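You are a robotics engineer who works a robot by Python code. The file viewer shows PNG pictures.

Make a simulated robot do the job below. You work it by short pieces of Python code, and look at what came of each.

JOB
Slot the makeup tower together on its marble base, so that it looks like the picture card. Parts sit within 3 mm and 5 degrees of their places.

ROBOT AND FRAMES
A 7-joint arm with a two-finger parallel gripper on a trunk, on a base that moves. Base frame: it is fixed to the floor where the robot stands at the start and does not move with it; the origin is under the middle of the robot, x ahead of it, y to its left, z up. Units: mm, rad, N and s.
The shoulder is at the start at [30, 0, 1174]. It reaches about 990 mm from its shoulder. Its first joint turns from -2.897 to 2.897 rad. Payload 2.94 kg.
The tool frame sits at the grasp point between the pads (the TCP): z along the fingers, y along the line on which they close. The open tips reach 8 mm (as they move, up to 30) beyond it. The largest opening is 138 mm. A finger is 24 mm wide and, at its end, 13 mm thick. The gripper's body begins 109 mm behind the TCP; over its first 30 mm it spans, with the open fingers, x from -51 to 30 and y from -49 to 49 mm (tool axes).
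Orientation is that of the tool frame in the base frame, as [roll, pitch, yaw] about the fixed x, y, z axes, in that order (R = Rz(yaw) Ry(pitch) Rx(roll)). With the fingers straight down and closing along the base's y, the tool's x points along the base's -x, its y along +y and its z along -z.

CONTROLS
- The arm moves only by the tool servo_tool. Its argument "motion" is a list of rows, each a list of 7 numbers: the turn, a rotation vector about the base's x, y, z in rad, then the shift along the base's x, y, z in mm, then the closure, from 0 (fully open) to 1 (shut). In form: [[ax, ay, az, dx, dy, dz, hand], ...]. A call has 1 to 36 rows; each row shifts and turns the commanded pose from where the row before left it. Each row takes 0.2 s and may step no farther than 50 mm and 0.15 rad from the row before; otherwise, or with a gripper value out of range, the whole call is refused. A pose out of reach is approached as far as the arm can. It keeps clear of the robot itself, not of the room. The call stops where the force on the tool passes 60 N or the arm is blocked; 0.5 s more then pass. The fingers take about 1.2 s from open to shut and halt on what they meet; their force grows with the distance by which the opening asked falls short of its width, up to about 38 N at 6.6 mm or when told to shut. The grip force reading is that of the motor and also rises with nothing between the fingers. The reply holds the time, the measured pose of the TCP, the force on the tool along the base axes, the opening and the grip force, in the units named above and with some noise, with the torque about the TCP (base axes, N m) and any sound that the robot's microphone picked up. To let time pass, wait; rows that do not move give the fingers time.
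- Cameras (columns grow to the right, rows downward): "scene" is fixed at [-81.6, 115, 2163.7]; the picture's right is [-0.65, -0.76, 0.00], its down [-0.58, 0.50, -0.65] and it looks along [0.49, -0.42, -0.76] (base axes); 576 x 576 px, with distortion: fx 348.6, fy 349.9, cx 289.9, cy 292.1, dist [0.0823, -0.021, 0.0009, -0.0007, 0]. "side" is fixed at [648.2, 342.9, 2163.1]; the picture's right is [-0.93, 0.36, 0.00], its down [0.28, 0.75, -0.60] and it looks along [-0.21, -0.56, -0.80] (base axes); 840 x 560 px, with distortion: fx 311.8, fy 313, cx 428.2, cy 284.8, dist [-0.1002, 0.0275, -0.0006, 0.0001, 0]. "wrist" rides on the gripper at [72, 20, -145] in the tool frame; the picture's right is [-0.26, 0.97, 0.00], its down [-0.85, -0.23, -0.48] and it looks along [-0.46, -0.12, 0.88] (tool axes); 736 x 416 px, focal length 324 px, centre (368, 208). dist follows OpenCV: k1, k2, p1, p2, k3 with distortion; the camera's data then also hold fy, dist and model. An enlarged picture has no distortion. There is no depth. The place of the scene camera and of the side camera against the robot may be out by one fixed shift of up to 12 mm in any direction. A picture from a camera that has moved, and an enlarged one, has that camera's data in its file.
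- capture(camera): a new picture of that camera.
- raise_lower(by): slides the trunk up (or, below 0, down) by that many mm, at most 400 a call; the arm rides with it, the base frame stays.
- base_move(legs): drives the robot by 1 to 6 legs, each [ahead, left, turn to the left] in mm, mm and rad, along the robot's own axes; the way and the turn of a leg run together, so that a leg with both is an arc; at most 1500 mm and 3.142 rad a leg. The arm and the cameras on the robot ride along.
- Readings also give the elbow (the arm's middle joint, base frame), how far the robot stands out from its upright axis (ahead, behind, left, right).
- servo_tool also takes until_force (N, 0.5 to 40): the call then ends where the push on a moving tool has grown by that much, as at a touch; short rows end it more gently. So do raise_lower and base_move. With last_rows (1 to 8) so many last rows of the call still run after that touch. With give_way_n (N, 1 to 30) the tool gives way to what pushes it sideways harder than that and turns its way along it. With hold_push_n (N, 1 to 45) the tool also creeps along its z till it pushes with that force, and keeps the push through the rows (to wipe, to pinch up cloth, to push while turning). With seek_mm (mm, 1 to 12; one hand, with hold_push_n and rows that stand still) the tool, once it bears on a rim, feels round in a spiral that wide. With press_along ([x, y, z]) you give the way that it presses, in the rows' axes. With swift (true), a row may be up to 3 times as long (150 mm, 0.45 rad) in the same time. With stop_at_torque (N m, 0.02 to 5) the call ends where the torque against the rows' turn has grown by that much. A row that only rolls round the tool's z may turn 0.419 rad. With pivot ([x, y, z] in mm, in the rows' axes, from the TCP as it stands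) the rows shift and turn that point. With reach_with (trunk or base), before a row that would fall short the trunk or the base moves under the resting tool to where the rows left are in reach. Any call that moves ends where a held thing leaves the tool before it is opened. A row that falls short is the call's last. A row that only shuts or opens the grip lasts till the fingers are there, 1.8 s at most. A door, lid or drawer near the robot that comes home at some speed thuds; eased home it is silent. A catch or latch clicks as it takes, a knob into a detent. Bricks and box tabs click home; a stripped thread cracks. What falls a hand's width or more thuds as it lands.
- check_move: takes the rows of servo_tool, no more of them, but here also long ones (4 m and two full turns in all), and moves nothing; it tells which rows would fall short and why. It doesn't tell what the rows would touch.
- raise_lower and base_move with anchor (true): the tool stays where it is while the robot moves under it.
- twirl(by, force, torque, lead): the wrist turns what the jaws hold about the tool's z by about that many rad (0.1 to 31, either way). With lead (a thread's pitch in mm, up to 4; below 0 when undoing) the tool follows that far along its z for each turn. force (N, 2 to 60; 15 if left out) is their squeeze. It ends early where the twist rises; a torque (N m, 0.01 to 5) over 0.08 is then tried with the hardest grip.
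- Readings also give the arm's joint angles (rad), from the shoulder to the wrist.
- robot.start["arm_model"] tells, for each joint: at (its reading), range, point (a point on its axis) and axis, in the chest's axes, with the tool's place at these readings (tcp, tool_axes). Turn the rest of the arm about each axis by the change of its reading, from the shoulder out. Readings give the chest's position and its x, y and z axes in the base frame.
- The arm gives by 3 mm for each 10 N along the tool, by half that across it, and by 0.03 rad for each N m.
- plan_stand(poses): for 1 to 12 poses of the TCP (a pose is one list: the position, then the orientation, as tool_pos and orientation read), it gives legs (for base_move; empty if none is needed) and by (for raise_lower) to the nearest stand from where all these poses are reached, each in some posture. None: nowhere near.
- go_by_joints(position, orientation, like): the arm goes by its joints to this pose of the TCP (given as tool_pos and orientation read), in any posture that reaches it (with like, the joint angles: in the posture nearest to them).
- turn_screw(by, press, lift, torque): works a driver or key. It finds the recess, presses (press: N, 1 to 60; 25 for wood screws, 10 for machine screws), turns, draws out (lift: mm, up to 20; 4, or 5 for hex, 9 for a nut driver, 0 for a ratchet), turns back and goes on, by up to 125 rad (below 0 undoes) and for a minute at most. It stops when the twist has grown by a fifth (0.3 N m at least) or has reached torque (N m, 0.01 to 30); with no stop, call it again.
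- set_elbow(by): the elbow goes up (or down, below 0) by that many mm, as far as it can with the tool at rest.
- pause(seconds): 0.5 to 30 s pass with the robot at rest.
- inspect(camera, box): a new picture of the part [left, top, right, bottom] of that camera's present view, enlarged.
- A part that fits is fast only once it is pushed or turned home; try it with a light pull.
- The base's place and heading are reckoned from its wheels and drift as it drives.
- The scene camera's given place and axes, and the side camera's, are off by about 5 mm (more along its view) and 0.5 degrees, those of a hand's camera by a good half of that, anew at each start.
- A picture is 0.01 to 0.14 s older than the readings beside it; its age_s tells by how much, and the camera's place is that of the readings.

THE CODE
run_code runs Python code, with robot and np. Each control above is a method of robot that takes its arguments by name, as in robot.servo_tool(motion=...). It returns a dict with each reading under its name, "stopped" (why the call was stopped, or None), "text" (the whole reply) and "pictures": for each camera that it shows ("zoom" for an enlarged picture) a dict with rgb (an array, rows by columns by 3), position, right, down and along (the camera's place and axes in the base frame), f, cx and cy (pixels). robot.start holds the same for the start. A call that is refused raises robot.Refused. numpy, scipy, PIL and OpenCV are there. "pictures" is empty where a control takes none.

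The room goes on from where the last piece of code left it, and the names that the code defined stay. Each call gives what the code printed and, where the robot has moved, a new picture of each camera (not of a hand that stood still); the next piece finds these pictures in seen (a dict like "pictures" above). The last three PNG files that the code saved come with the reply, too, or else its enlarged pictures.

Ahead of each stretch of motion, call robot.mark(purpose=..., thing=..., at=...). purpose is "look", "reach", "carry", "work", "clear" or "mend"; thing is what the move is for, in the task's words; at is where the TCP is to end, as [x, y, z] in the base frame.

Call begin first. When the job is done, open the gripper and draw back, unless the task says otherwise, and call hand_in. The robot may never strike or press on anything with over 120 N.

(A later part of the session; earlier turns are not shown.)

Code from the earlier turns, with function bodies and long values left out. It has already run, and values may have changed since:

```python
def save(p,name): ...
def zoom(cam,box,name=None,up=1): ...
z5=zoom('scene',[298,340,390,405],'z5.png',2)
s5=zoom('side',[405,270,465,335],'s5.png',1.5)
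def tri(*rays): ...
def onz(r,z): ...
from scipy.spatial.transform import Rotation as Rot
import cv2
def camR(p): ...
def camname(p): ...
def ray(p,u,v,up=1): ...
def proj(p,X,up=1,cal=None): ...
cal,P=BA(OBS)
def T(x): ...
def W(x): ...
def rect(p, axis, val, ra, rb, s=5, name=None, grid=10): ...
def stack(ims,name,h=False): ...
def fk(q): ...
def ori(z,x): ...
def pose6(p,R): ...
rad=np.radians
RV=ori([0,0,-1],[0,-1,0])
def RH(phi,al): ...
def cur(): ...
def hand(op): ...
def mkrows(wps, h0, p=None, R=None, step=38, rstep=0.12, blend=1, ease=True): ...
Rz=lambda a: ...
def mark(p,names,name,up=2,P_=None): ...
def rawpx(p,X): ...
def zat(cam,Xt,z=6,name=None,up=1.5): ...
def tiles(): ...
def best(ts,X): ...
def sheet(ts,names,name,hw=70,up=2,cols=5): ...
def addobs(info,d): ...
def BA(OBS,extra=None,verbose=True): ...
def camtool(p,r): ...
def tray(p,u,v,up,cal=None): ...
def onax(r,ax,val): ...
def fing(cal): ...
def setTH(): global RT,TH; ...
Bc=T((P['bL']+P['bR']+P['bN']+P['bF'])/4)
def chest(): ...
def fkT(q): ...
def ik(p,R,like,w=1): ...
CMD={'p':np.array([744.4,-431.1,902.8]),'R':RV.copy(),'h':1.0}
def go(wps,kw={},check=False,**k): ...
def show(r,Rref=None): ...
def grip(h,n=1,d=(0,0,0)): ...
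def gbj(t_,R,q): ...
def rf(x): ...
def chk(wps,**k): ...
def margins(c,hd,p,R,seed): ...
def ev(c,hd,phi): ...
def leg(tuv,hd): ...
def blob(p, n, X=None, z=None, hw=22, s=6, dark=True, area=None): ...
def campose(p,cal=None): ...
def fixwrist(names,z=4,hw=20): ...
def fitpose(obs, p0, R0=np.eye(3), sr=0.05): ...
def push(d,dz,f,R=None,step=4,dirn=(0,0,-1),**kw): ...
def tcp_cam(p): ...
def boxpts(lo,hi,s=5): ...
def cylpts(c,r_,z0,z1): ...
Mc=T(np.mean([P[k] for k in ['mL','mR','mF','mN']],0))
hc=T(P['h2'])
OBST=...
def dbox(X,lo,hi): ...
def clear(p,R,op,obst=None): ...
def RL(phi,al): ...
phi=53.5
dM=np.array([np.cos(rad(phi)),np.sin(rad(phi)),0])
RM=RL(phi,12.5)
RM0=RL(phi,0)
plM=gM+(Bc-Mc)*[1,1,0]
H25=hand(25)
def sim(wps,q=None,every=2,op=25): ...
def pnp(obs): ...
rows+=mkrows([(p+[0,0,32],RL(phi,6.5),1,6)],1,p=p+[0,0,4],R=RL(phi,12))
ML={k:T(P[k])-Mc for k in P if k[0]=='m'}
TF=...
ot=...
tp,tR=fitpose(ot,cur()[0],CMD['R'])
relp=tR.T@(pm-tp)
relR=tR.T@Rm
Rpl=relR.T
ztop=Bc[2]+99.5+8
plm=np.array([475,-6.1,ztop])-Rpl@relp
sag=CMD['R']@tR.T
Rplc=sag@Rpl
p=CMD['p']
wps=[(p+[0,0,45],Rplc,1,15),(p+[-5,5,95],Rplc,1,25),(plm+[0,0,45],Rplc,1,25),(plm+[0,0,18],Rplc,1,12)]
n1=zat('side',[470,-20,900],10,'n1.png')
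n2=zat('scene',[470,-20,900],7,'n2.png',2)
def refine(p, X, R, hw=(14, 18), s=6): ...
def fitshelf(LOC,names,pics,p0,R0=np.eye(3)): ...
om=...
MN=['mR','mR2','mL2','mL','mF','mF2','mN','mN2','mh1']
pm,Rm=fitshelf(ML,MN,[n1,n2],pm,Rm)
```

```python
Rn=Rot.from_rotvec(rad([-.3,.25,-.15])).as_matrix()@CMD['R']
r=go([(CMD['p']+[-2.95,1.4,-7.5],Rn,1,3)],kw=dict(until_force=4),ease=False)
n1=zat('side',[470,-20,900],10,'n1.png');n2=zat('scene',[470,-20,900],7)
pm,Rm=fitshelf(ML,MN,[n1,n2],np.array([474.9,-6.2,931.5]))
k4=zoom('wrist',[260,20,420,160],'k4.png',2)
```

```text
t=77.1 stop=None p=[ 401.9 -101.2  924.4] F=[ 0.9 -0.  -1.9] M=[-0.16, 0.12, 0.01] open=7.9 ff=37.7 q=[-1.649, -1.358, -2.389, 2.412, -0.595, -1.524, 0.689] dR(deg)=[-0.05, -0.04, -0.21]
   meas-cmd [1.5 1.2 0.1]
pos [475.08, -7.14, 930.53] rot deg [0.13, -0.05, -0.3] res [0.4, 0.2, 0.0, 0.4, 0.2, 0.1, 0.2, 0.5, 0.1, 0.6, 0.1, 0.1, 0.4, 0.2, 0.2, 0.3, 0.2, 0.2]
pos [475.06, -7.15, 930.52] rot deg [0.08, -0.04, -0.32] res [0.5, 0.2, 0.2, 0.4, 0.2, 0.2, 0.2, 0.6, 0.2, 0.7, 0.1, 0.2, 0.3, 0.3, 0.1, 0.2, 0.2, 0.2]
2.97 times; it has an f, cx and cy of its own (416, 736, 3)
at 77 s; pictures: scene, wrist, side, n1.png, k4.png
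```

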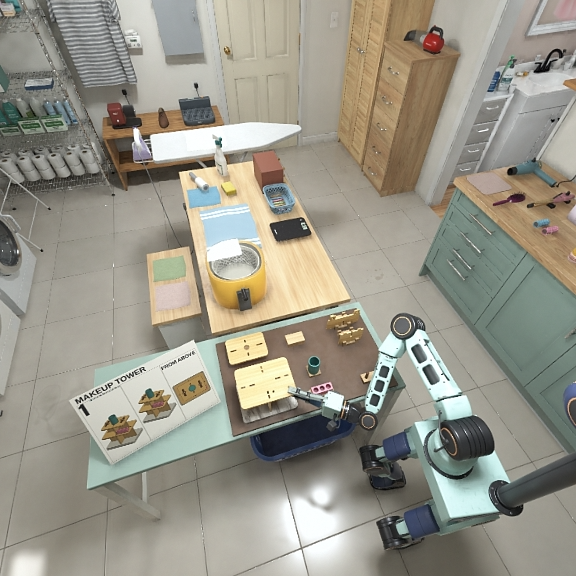

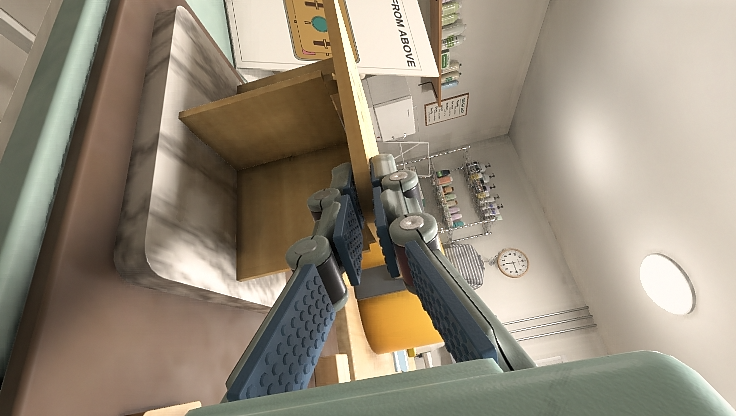

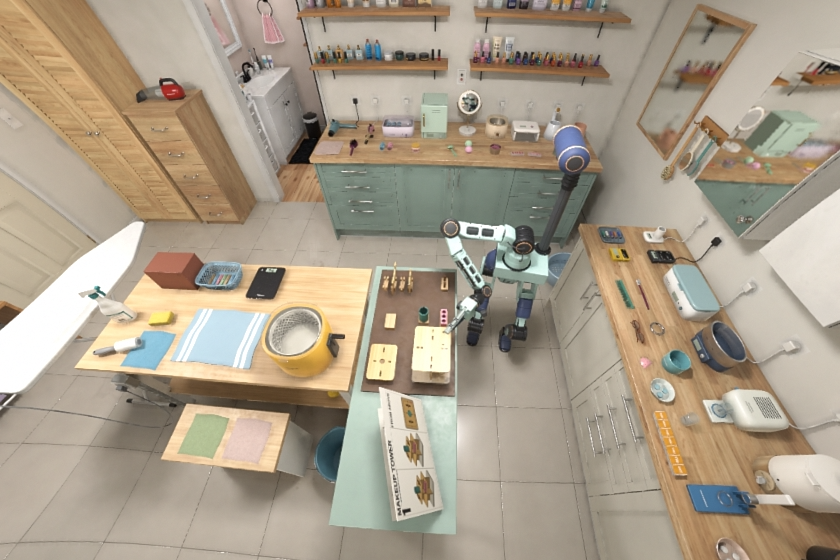

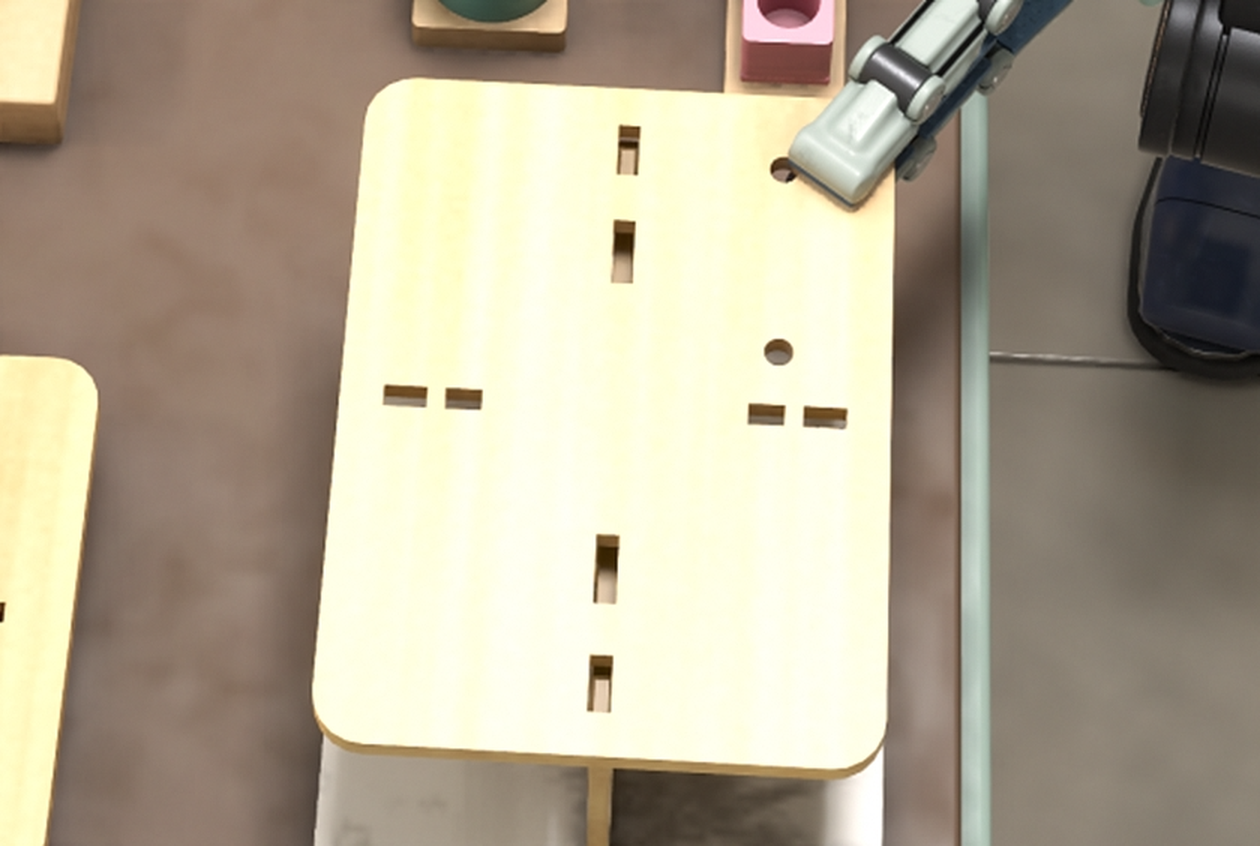

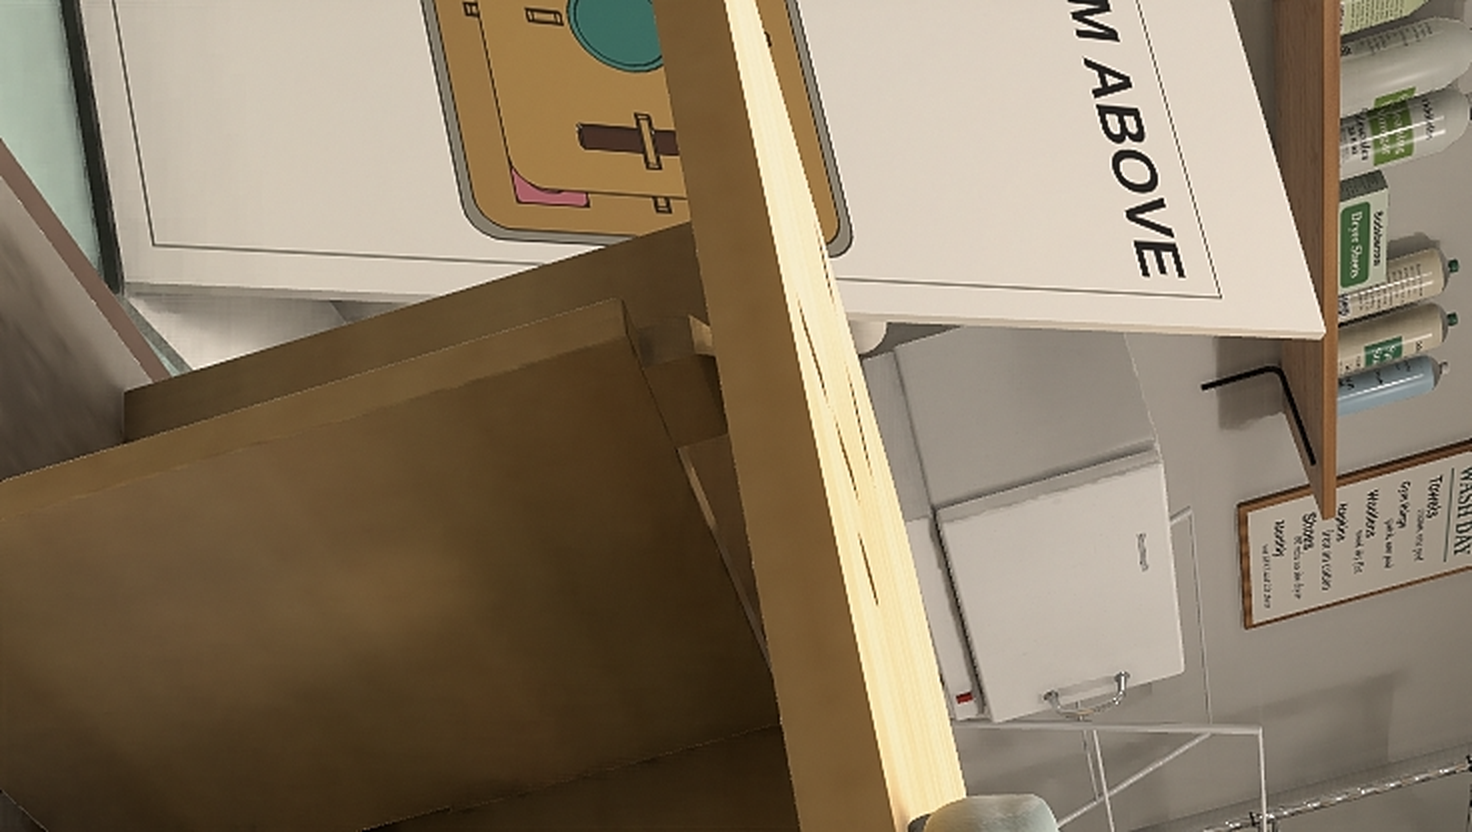

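```python
r=push(np.array([.25,.65,0]),12.5,6,Rz(.25)@CMD['R'],step=2.5)
n1=zat('side',[470,-20,900],10,'n1.png');n2=zat('scene',[470,-20,900],7,'n2.png',2)
pm,Rm=fitshelf(ML,['mR2','mL2','mF2','mN2','mh1'],[n1,n2],np.array([474.9,-6.2,921.5]))
k4=zoom('wrist',[260,20,420,160],'k4.png',2)
```

```text
t=78.7 stop=None p=[ 401.9 -101.   912.9] F=[0.6 0.7 4. ] M=[0.01, -0.08, 0.01] open=7.9 ff=38.0 q=[-1.656, -1.393, -2.417, 2.382, -0.641, -1.529, 0.689] dR(deg)=[0.4, -0.59, -0.0]
  moved [  0.    0.2 -11.5]
pos [474.35, -6.14, 921.59] rot deg [0.55, -0.71, 0.08] res [0.2, 0.3, 0.3, 0.1, 0.2, 0.1, 0.3, 0.2, 0.3, 0.3]
pos [474.34, -6.13, 921.61] rot deg [0.64, -0.71, 0.09] res [0.2, 0.1, 0.2, 0.1, 0.2, 0.1, 0.2, 0.1, 0.2, 0.3]
2.97 times; it has an f, cx and cy of its own (416, 736, 3)
at 79 s; pictures: scene, wrist, side, n1.png, n2.png, k4.png
```

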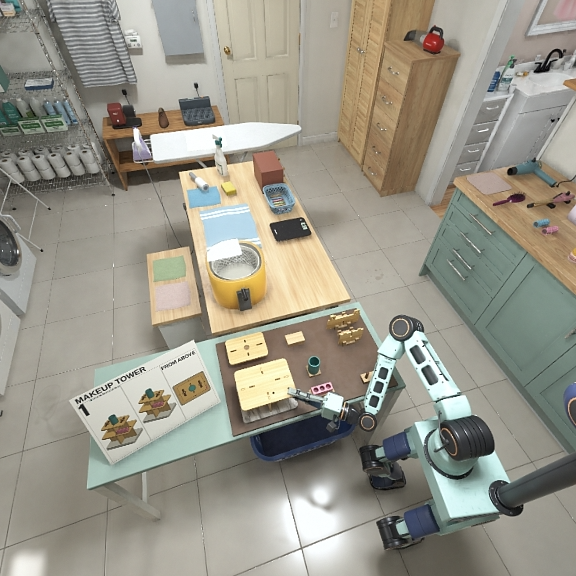

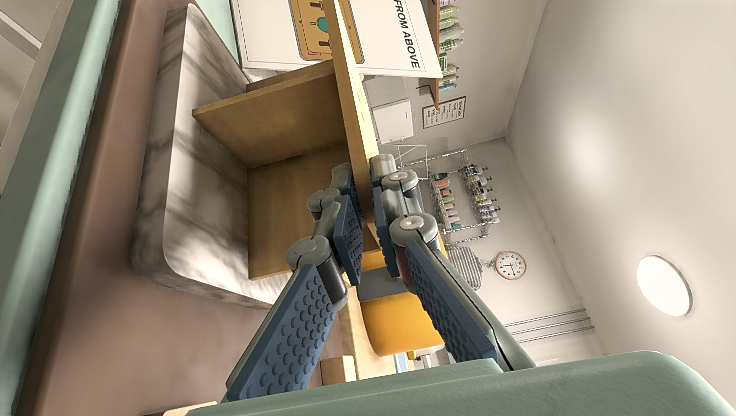

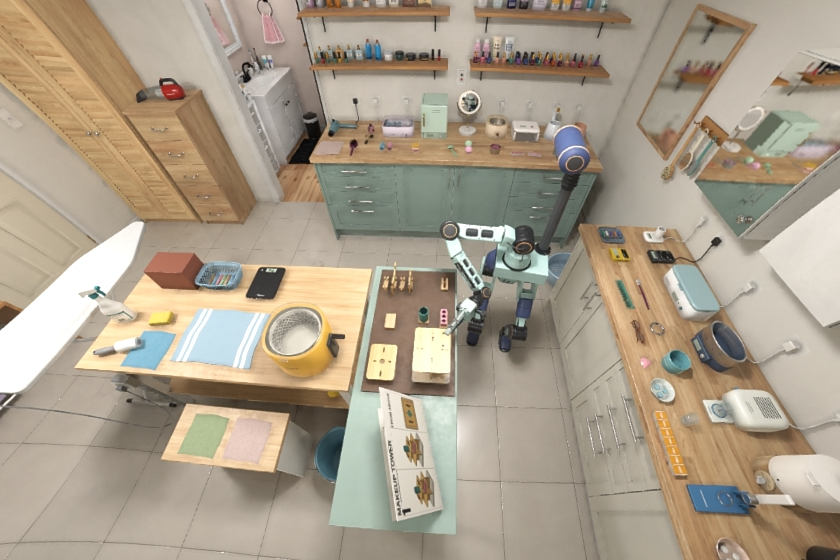

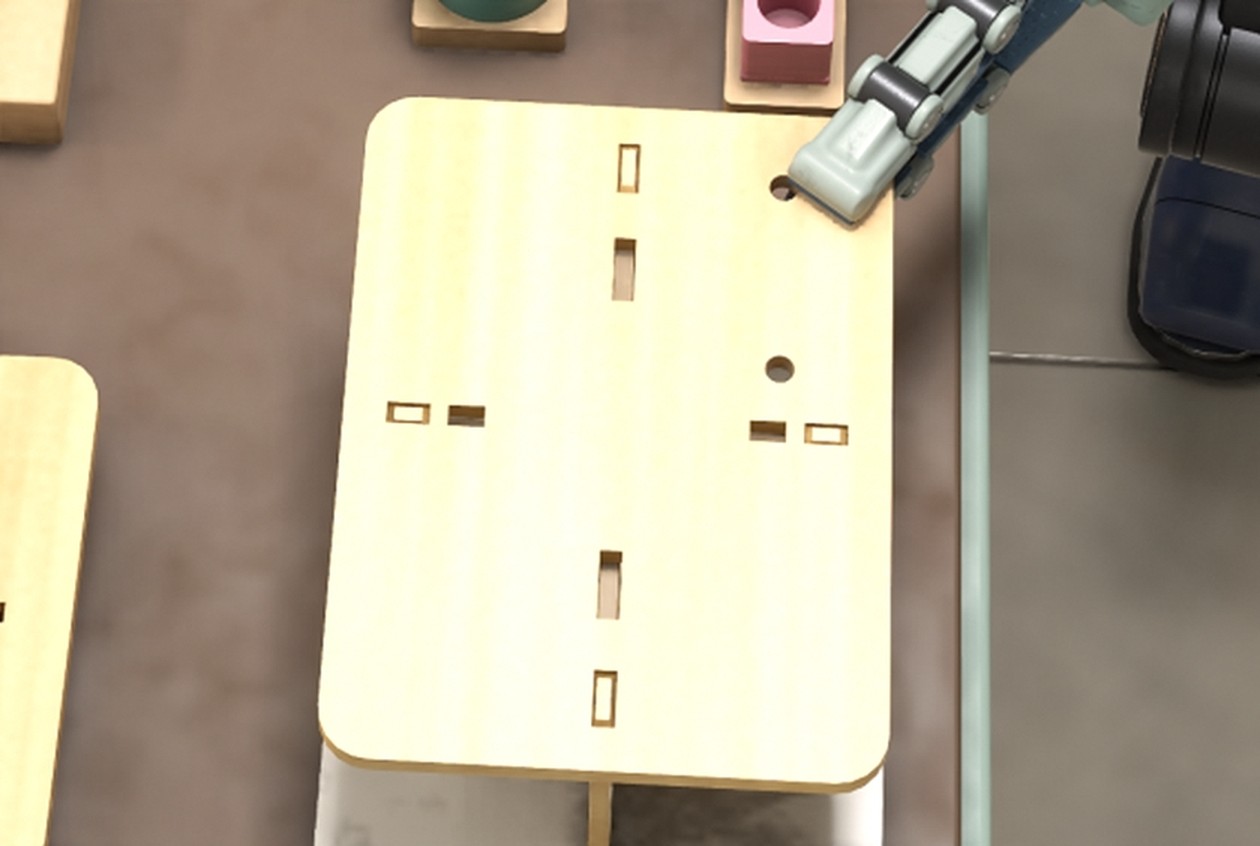

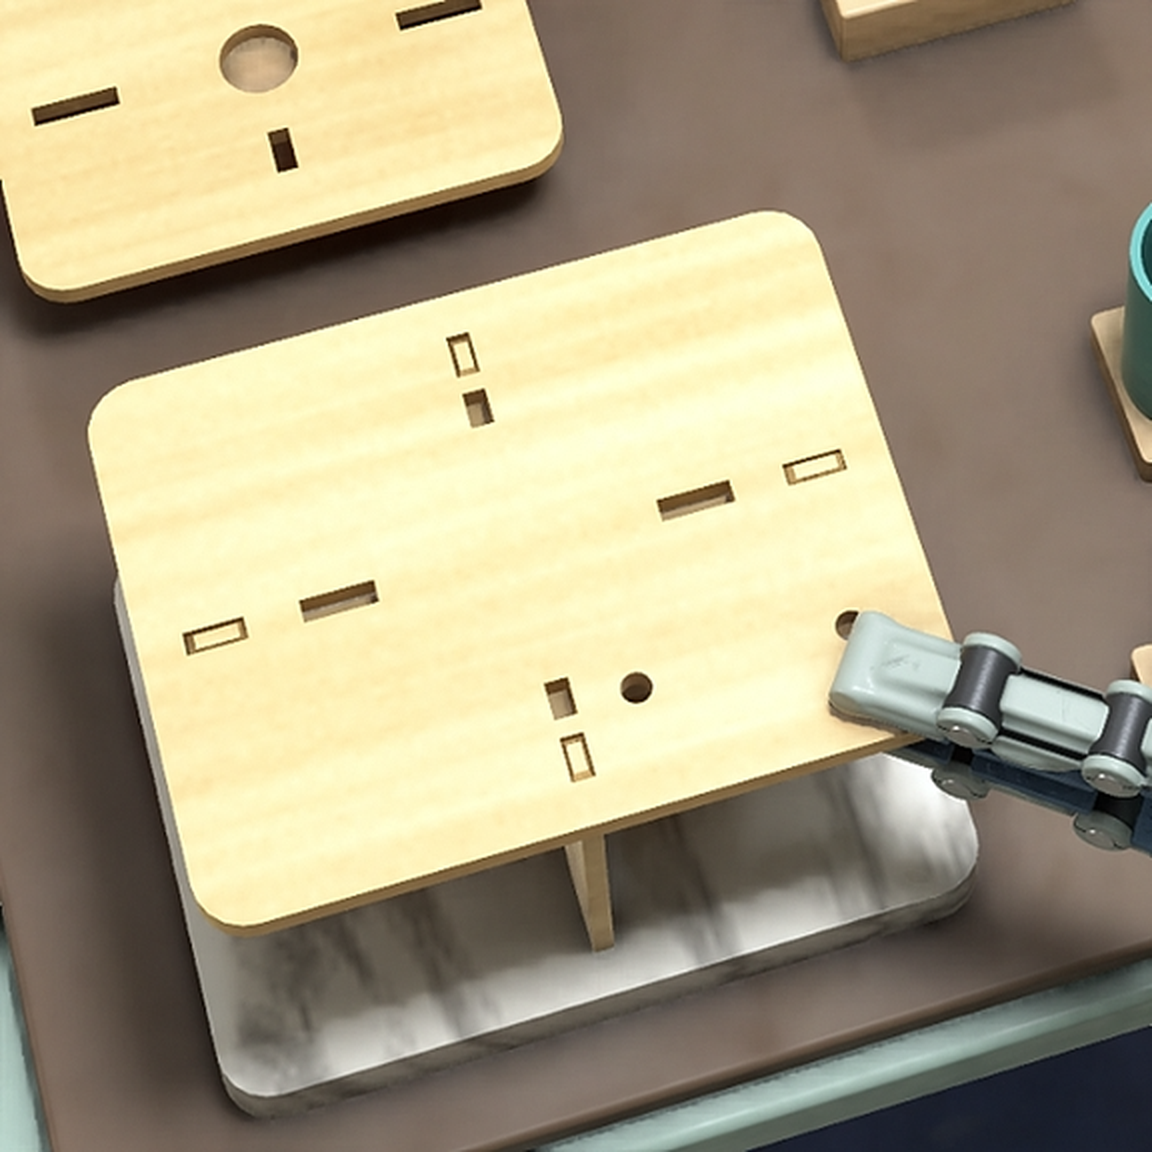

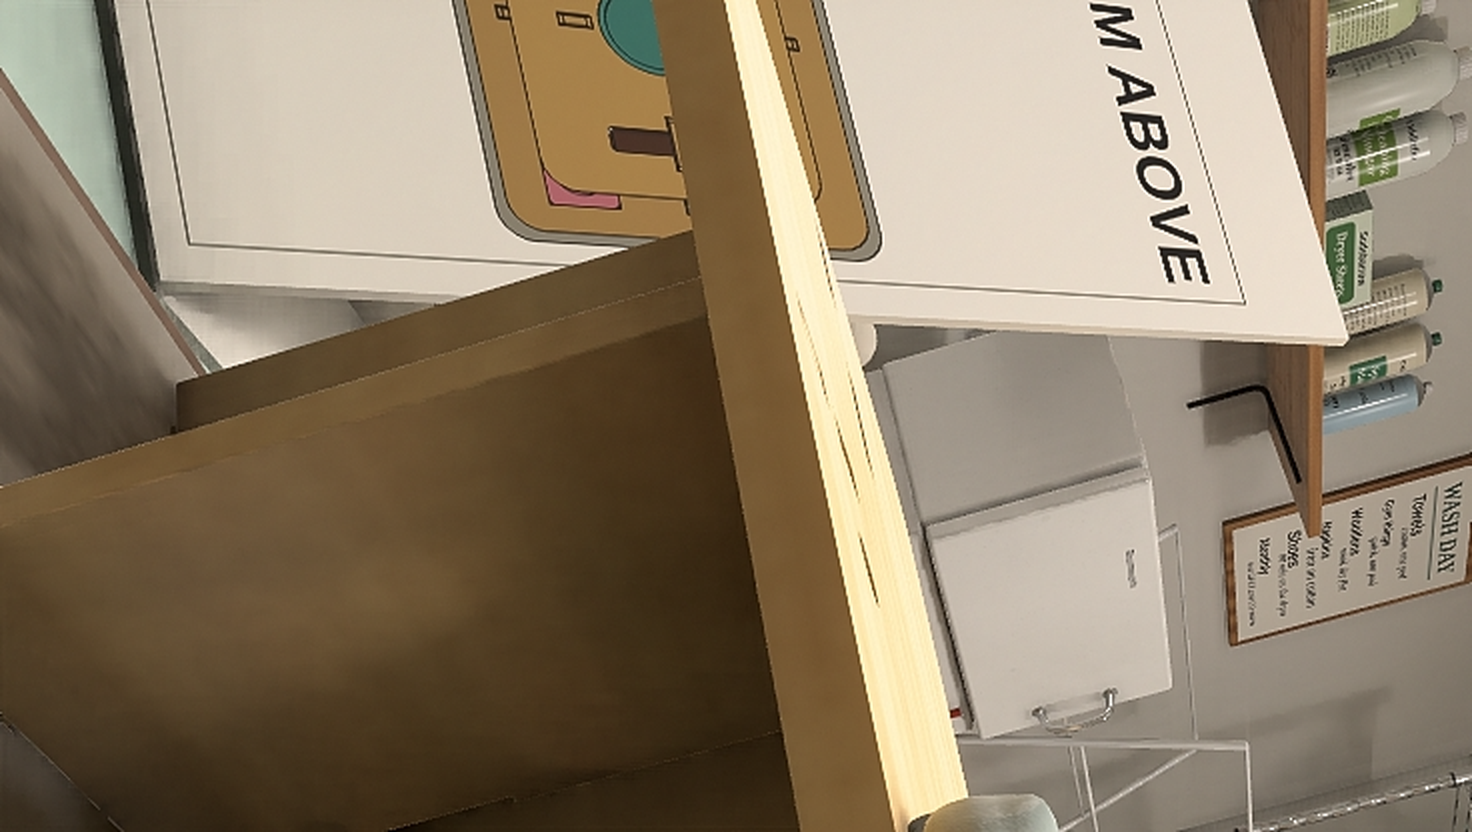

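```python
OBST['shelf']=boxpts([394,-111,912.5],[555,99,920.5]);H48=hand(48);H28=hand(28)
print('holder edges',[T(onz(ray(z5,u,v,2),hc[2]))-hc for u,v in [(290,729),(320,813),(178,808),(424,738)]])
print('holder bottom',T(tri(ray(z5,190,884,2),ray(s5,779,733,1.5))[0]),'block top',T(tri(ray(z5,170,906,2),ray(s5,791,753,1.5))[0]))
gH=np.array([hc[0],hc[1],840.])
p=CMD['p']+[0,0,2.5]
wpsH=[(p-44*dM,CMD['R'],H28,18),([385,-168,935],RL(68,15),H28,25),([410,-190,945],RL(90,45),H48),(gH+[0,0,70],RV,H48),(gH+[0,0,45],RV,H48,20)]
sim(wpsH,op=28,every=2);chk(wpsH+[(gH,RV,H48)]);
```

```text
holder edges [array([14.7, -1.6,  0. ]), array([-14.9,  -0.7,   0. ]), array([ 0., 42.,  0.]), array([ -1. , -41.9,   0. ])]
holder bottom [ 410.1 -184.7  810.4] block top [ 405.3 -176.3  810.1]
0 [ 395.4 -108.9  912.3] [-1.64, -1.39, -2.42, 2.41, -0.64, -1.54, 0.68] 0.0 shelf (5.8, 'tip')
2 [ 374.5 -137.2  914.4] [-1.61, -1.39, -2.48, 2.5, -0.71, -1.6, 0.65] 0.0 shelf (9.8, 'tip')
4 [ 381.1 -156.6  927.4] [-1.48, -1.08, -2.46, 2.57, -0.7, -1.23, 0.87] 3.5 shelf (21.3, 'tip')
6 [ 388.8 -171.3  936.5] [-1.36, -0.8, -2.39, 2.55, -0.82, -0.84, 1.16] 0.0 shelf (34.1, 'tip')
8 [ 397.9 -179.3  940.2] [-1.25, -0.68, -2.25, 2.44, -1.14, -0.48, 1.52] 0.1 shelf (39.3, 'tip')
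10 [ 407.  -187.4  943.8] [-1.41, -0.51, -2.4, 2.28, -1.85, -0.47, 2.29] 0.1 shelf (44.5, 'tip')
12 [ 411.4 -193.4  941.8] [-1.57, -0.46, -2.55, 2.17, -2.21, -0.57, 2.53] 0.0 shelf (45.9, 'tip')
14 [ 413.4 -198.4  937. ] [-1.62, -0.48, -2.57, 2.08, -2.48, -0.62, 2.6] 0.0 shelf (47.8, 'tip')
16 [ 415.4 -203.4  932.2] [-1.66, -0.5, -2.57, 2.01, -2.72, -0.67, 2.64] 0.0 shelf (53.1, 'tip')
18 [ 417.5 -208.4  927.4] [-1.7, -0.5, -2.57, 1.98, -2.86, -0.71, 2.58] 9.7 holder (52.4, 'tip')
20 [ 419.5 -213.4  922.6] [-1.69, -0.46, -2.57, 2.04, -2.86, -0.67, 2.38] 42.1 holder (49.8, 'tip')
22 [ 421.5 -218.4  917.8] [-1.69, -0.4, -2.57, 2.11, -2.86, -0.61, 2.17] 72.3 holder (47.7, 'tip')
24 [ 423.6 -223.4  912.9] [-1.68, -0.34, -2.57, 2.18, -2.86, -0.54, 1.95] 98.9 holder (46.0, 'tip')
26 [ 424.8 -226.5  894.8] [-1.68, -0.34, -2.57, 2.25, -2.86, -0.43, 1.8] 115.2 holder (29.8, 'tip')
27 [ 424.8 -226.5  885. ] [-1.68, -0.37, -2.57, 2.25, -2.86, -0.4, 1.79] 116.7 holder (20.0, 'tip')
29 would fall short: row 5 (row 5: joint 4 at its end (1 is at the shoulder); short by 7.0 mm and 0.052 rad; another posture of the arm reaches the last pose; with reach_with the robot looks for a place from which the rows are in reach)
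at 79 s; pictures: scene, wrist, side
```

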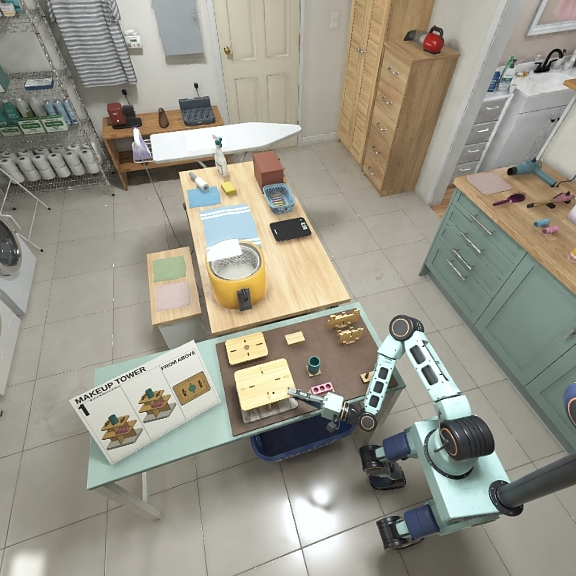

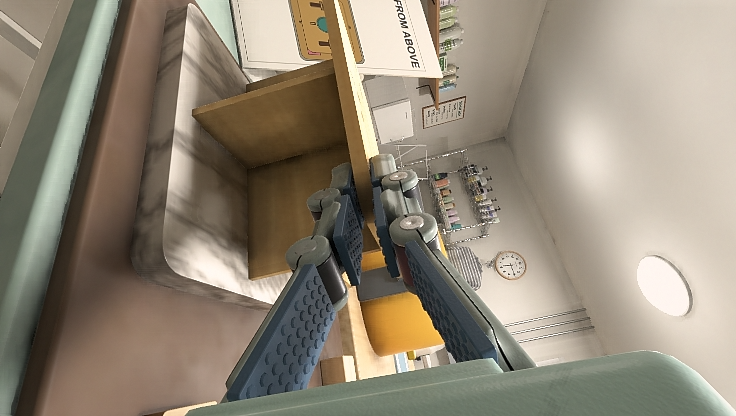

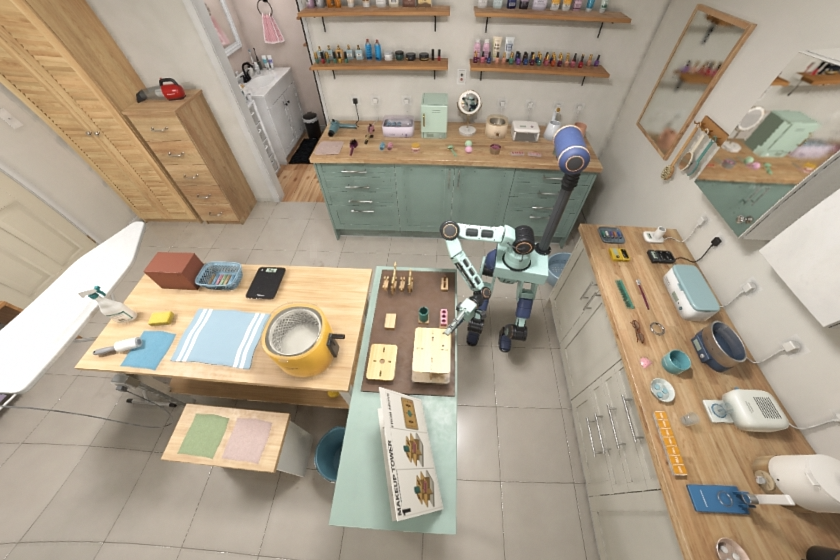

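```python
for ph2 in [52,62]:
    print(ph2)
    wpsH=[(p-44*dM,CMD['R'],H28,18),([420,-165,930],RL(58,10),H28,25),([450,-175,950],RL(ph2,50),H48),([435,-205,935],Rz(25)@RL(ph2+10,80),H48),(gH+[0,0,65],RV,H48),(gH+[0,0,45],RV,H48,20)]
    sim(wpsH,op=28,every=3);chk(wpsH+[(gH,RV,H48)]);
```

```text
52
0 [ 395.4 -109.   912.3] [-1.64, -1.39, -2.42, 2.41, -0.64, -1.54, 0.68] 0.0 shelf (5.8, 'tip')
3 [ 395.6 -150.1  921.6] [-1.53, -1.23, -2.45, 2.53, -0.64, -1.43, 0.76] 0.0 shelf (12.3, 'tip')
6 [ 429.1 -168.   936.1] [-1.43, -0.8, -2.31, 2.55, -0.33, -0.93, 1.0] 0.0 shelf (30.5, 'tip')
9 [ 444.3 -173.1  946.2] [-1.51, -0.45, -2.27, 2.41, -0.0, -0.34, 1.11] 0.0 shelf (35.0, 'tip')
12 [ 445.8 -183.4  945.8] [-1.67, -0.37, -2.42, 2.21, 0.01, 0.15, 1.03] 0.0 shelf (36.5, 'tip')
15 [ 439.1 -196.8  939.1] [-1.74, -0.43, -2.47, 2.03, -0.14, 0.52, 0.93] 0.0 shelf (48.9, 'tip')
18 [ 434.1 -206.9  932.4] [-1.78, -0.51, -2.46, 1.91, -0.27, 0.74, 0.75] 0.0 cup (54.8, 'tip')
21 [ 431.9 -211.6  925.8] [-1.74, -0.55, -2.39, 1.89, -0.36, 0.79, 0.47] 0.0 cup (47.7, 'tip')
24 [ 429.7 -216.3  919.2] [-1.72, -0.6, -2.33, 1.88, -0.45, 0.84, 0.2] 0.0 cup (43.1, 'tip')
27 [ 427.4 -221.   912.7] [-1.7, -0.64, -2.28, 1.89, -0.56, 0.88, -0.07] 0.0 cup (42.1, 'tip')
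30 [ 425.2 -225.7  906.1] [-1.68, -0.67, -2.23, 1.9, -0.66, 0.91, -0.33] 0.0 holder (40.9, 'tip')
32 [ 424.8 -226.5  885. ] [-1.7, -0.7, -2.26, 1.92, -0.71, 0.87, -0.35] 0.0 holder (20.0, 'tip')
34 every row is in reach
62
0 [ 395.5 -108.9  912.3] [-1.64, -1.39, -2.42, 2.41, -0.64, -1.54, 0.68] 0.0 shelf (5.8, 'tip')
3 [ 394.5 -149.4  921.2] [-1.53, -1.24, -2.46, 2.53, -0.64, -1.44, 0.75] 0.0 shelf (11.7, 'tip')
6 [ 428.7 -167.9  935.8] [-1.41, -0.81, -2.32, 2.54, -0.43, -0.89, 1.01] 0.0 shelf (29.9, 'tip')
9 [ 443.7 -172.9  945.8] [-1.38, -0.52, -2.19, 2.38, -0.3, -0.28, 1.19] 0.0 shelf (33.9, 'tip')
12 [ 446.2 -182.7  946.2] [-1.41, -0.51, -2.15, 2.18, -0.33, 0.22, 1.12] 0.0 shelf (35.5, 'tip')
15 [ 439.5 -195.9  939.5] [-1.49, -0.57, -2.16, 2.01, -0.42, 0.59, 0.98] 0.0 shelf (48.7, 'tip')
18 [ 434.2 -206.6  932.7] [-1.58, -0.64, -2.17, 1.89, -0.52, 0.84, 0.8] 0.0 cup (52.3, 'tip')
21 [ 431.8 -211.8  925.5] [-1.57, -0.7, -2.12, 1.88, -0.61, 0.9, 0.53] 0.0 cup (45.8, 'tip')
24 [ 429.3 -217.   918.2] [-1.56, -0.75, -2.07, 1.87, -0.7, 0.96, 0.26] 0.0 cup (42.2, 'tip')
27 [ 426.9 -222.2  911. ] [-1.56, -0.79, -2.03, 1.88, -0.8, 1.0, -0.01] 0.0 cup (42.8, 'tip')
30 [ 424.8 -226.5  894.8] [-1.56, -0.83, -2.02, 1.91, -0.9, 1.01, -0.21] 0.0 holder (29.8, 'tip')
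31 [ 424.8 -226.5  885. ] [-1.57, -0.84, -2.04, 1.92, -0.92, 1.0, -0.2] 0.0 holder (20.0, 'tip')
33 every row is in reach
at 79 s; pictures: scene, wrist, side
```

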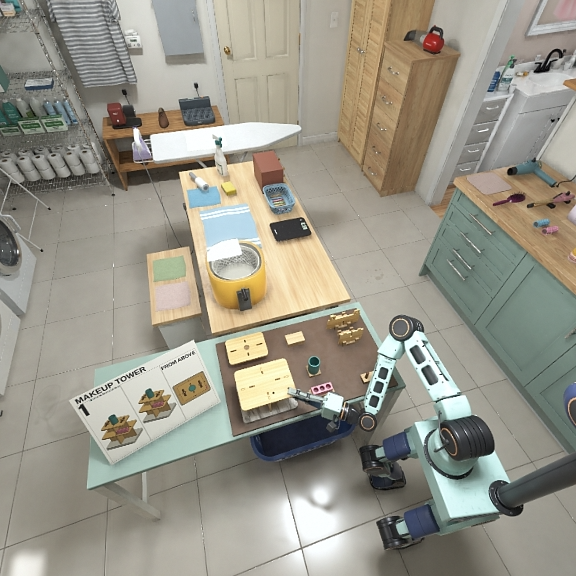

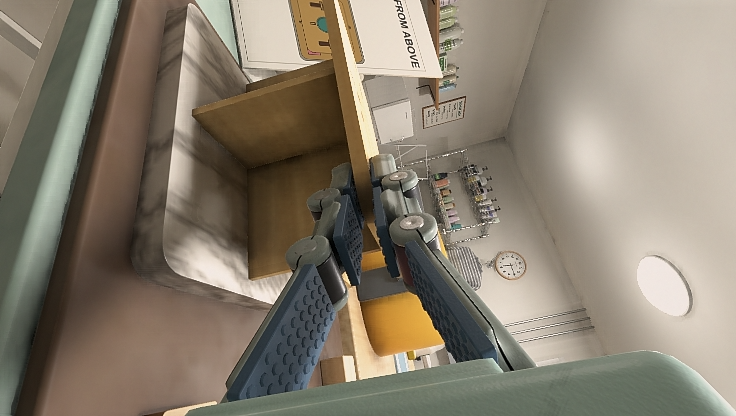

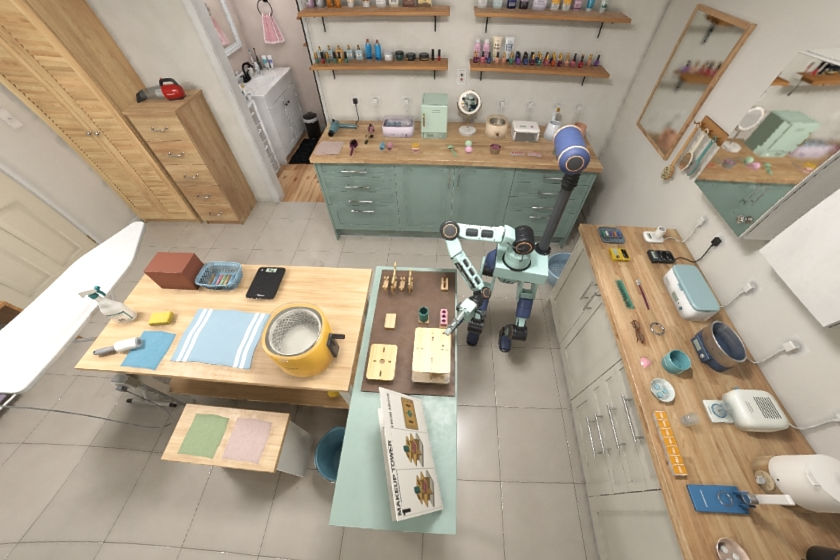

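```python
wpsH=[(p-48*dM,CMD['R'],H28,16),([420,-171,928],RL(59,9),H28,25),([450,-180,950],RL(62,58),H48),(gH+[0,0,70],RV,H48),(gH+[0,0,42],RV,H48,20)]
sim(wpsH,op=28,every=4);t=chk(wpsH+[(gH,RV,H48)])
if 'every row' in t:
    robot.mark(purpose='clear',thing='middle shelf',at=list(W(p-48*dM)))
    d_=np.array([0,0,2.5])
    r=show(robot.servo_tool(motion=[[0,0,0]+list(W(d_))+[1],[0,0,0,0,0,0,H28]]));CMD['p']=CMD['p']+d_;CMD['h']=H28
    r=go(wpsH[:1],ease=False)
    robot.mark(purpose='reach',thing='lipstick holder',at=list(W(gH)))
    r=go(wpsH[1:],check=True)
    n1=zat('side',[450,-100,900],8,'n1.png');n2=zat('scene',[450,-100,900],5,'n2.png',2)
    pm,Rm=fitshelf(ML,['mR2','mL2','mF2','mN2','mh1','mh2'],[n1,n2],np.array([474.9,-6.2,921]))
    k4=zoom('wrist',[270,60,470,260],'k4.png',2)
```

```text
0 [ 396.  -108.1  912.2] [-1.65, -1.39, -2.42, 2.41, -0.64, -1.53, 0.69] 0.0 shelf (5.7, 'tip')
4 [ 401.1 -158.9  922.6] [-1.5, -1.19, -2.47, 2.54, -0.67, -1.37, 0.8] 0.0 shelf (20.1, 'tip')
8 [ 432.6 -174.8  937.3] [-1.41, -0.65, -2.3, 2.5, -0.41, -0.67, 1.14] 0.0 shelf (34.2, 'tip')
12 [ 449.1 -179.7  949.4] [-1.5, -0.44, -2.24, 2.2, -0.3, 0.15, 1.3] 0.0 shelf (35.7, 'tip')
16 [ 444.7 -189.9  941.5] [-1.38, -0.58, -2.09, 2.1, -0.45, 0.4, 0.94] 0.0 shelf (41.4, 'tip')
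20 [ 439.  -200.3  932.6] [-1.37, -0.7, -2.01, 2.0, -0.58, 0.64, 0.59] 0.0 cup (44.0, 'tip')
24 [ 433.4 -210.7  923.6] [-1.42, -0.78, -1.98, 1.93, -0.7, 0.85, 0.26] 0.0 cup (41.2, 'tip')
28 [ 427.8 -221.1  914.6] [-1.5, -0.82, -1.97, 1.9, -0.83, 1.01, -0.05] 0.0 cup (43.4, 'tip')
32 [ 424.8 -226.5  882. ] [-1.56, -0.87, -2.01, 1.92, -0.95, 1.02, -0.18] 0.0 holder (17.0, 'tip')
34 every row is in reach
t=79.6 stop=None p=[ 401.7 -100.3  914.1] F=[ 0.1 -0.2  0.2] M=[0.03, 0.0, 0.0] open=27.7 ff=0.0 q=[-1.651, -1.384, -2.409, 2.391, -0.623, -1.518, 0.691]
t=80.7 stop=None p=[ 373.5 -142.8  913.5] F=[0.4 0.2 0.1] M=[0.03, -0.01, 0.01] open=27.7 ff=0.1 q=[-1.606, -1.396, -2.494, 2.505, -0.723, -1.609, 0.653] dR(deg)=[0.02, 0.05, -0.12]
   meas-cmd [ 1.4 -2.5 -0.8]
t=87.1 stop=None p=[ 424.4 -224.2  884.4] F=[-0.9 -0.4 -0.4] M=[0.01, -0.04, -0.02] open=48.2 ff=0.0 q=[-1.609, -0.81, -2.094, 1.915, -0.874, 0.96, -0.229] dR(deg)=[0.06, -0.15, 0.14]
   meas-cmd [-0.4  2.3  2.4]
pos [474.87, -6.23, 920.92] rot deg [0.17, -0.02, 0.05] res [0.3, 0.3, 0.4, 0.4, 0.0, 0.2, 0.2, 0.3, 0.4, 0.2, 0.2, 0.2]
pos [474.87, -6.22, 920.93] rot deg [0.15, -0.04, 0.05] res [0.2, 0.2, 0.2, 0.6, 0.0, 0.2, 0.2, 0.3, 0.3, 0.1, 0.2, 0.2]
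2.08 times; it has an f, cx and cy of its own (416, 736, 3)
at 87 s; pictures: scene, wrist, side, n1.png, n2.png, k4.png
```

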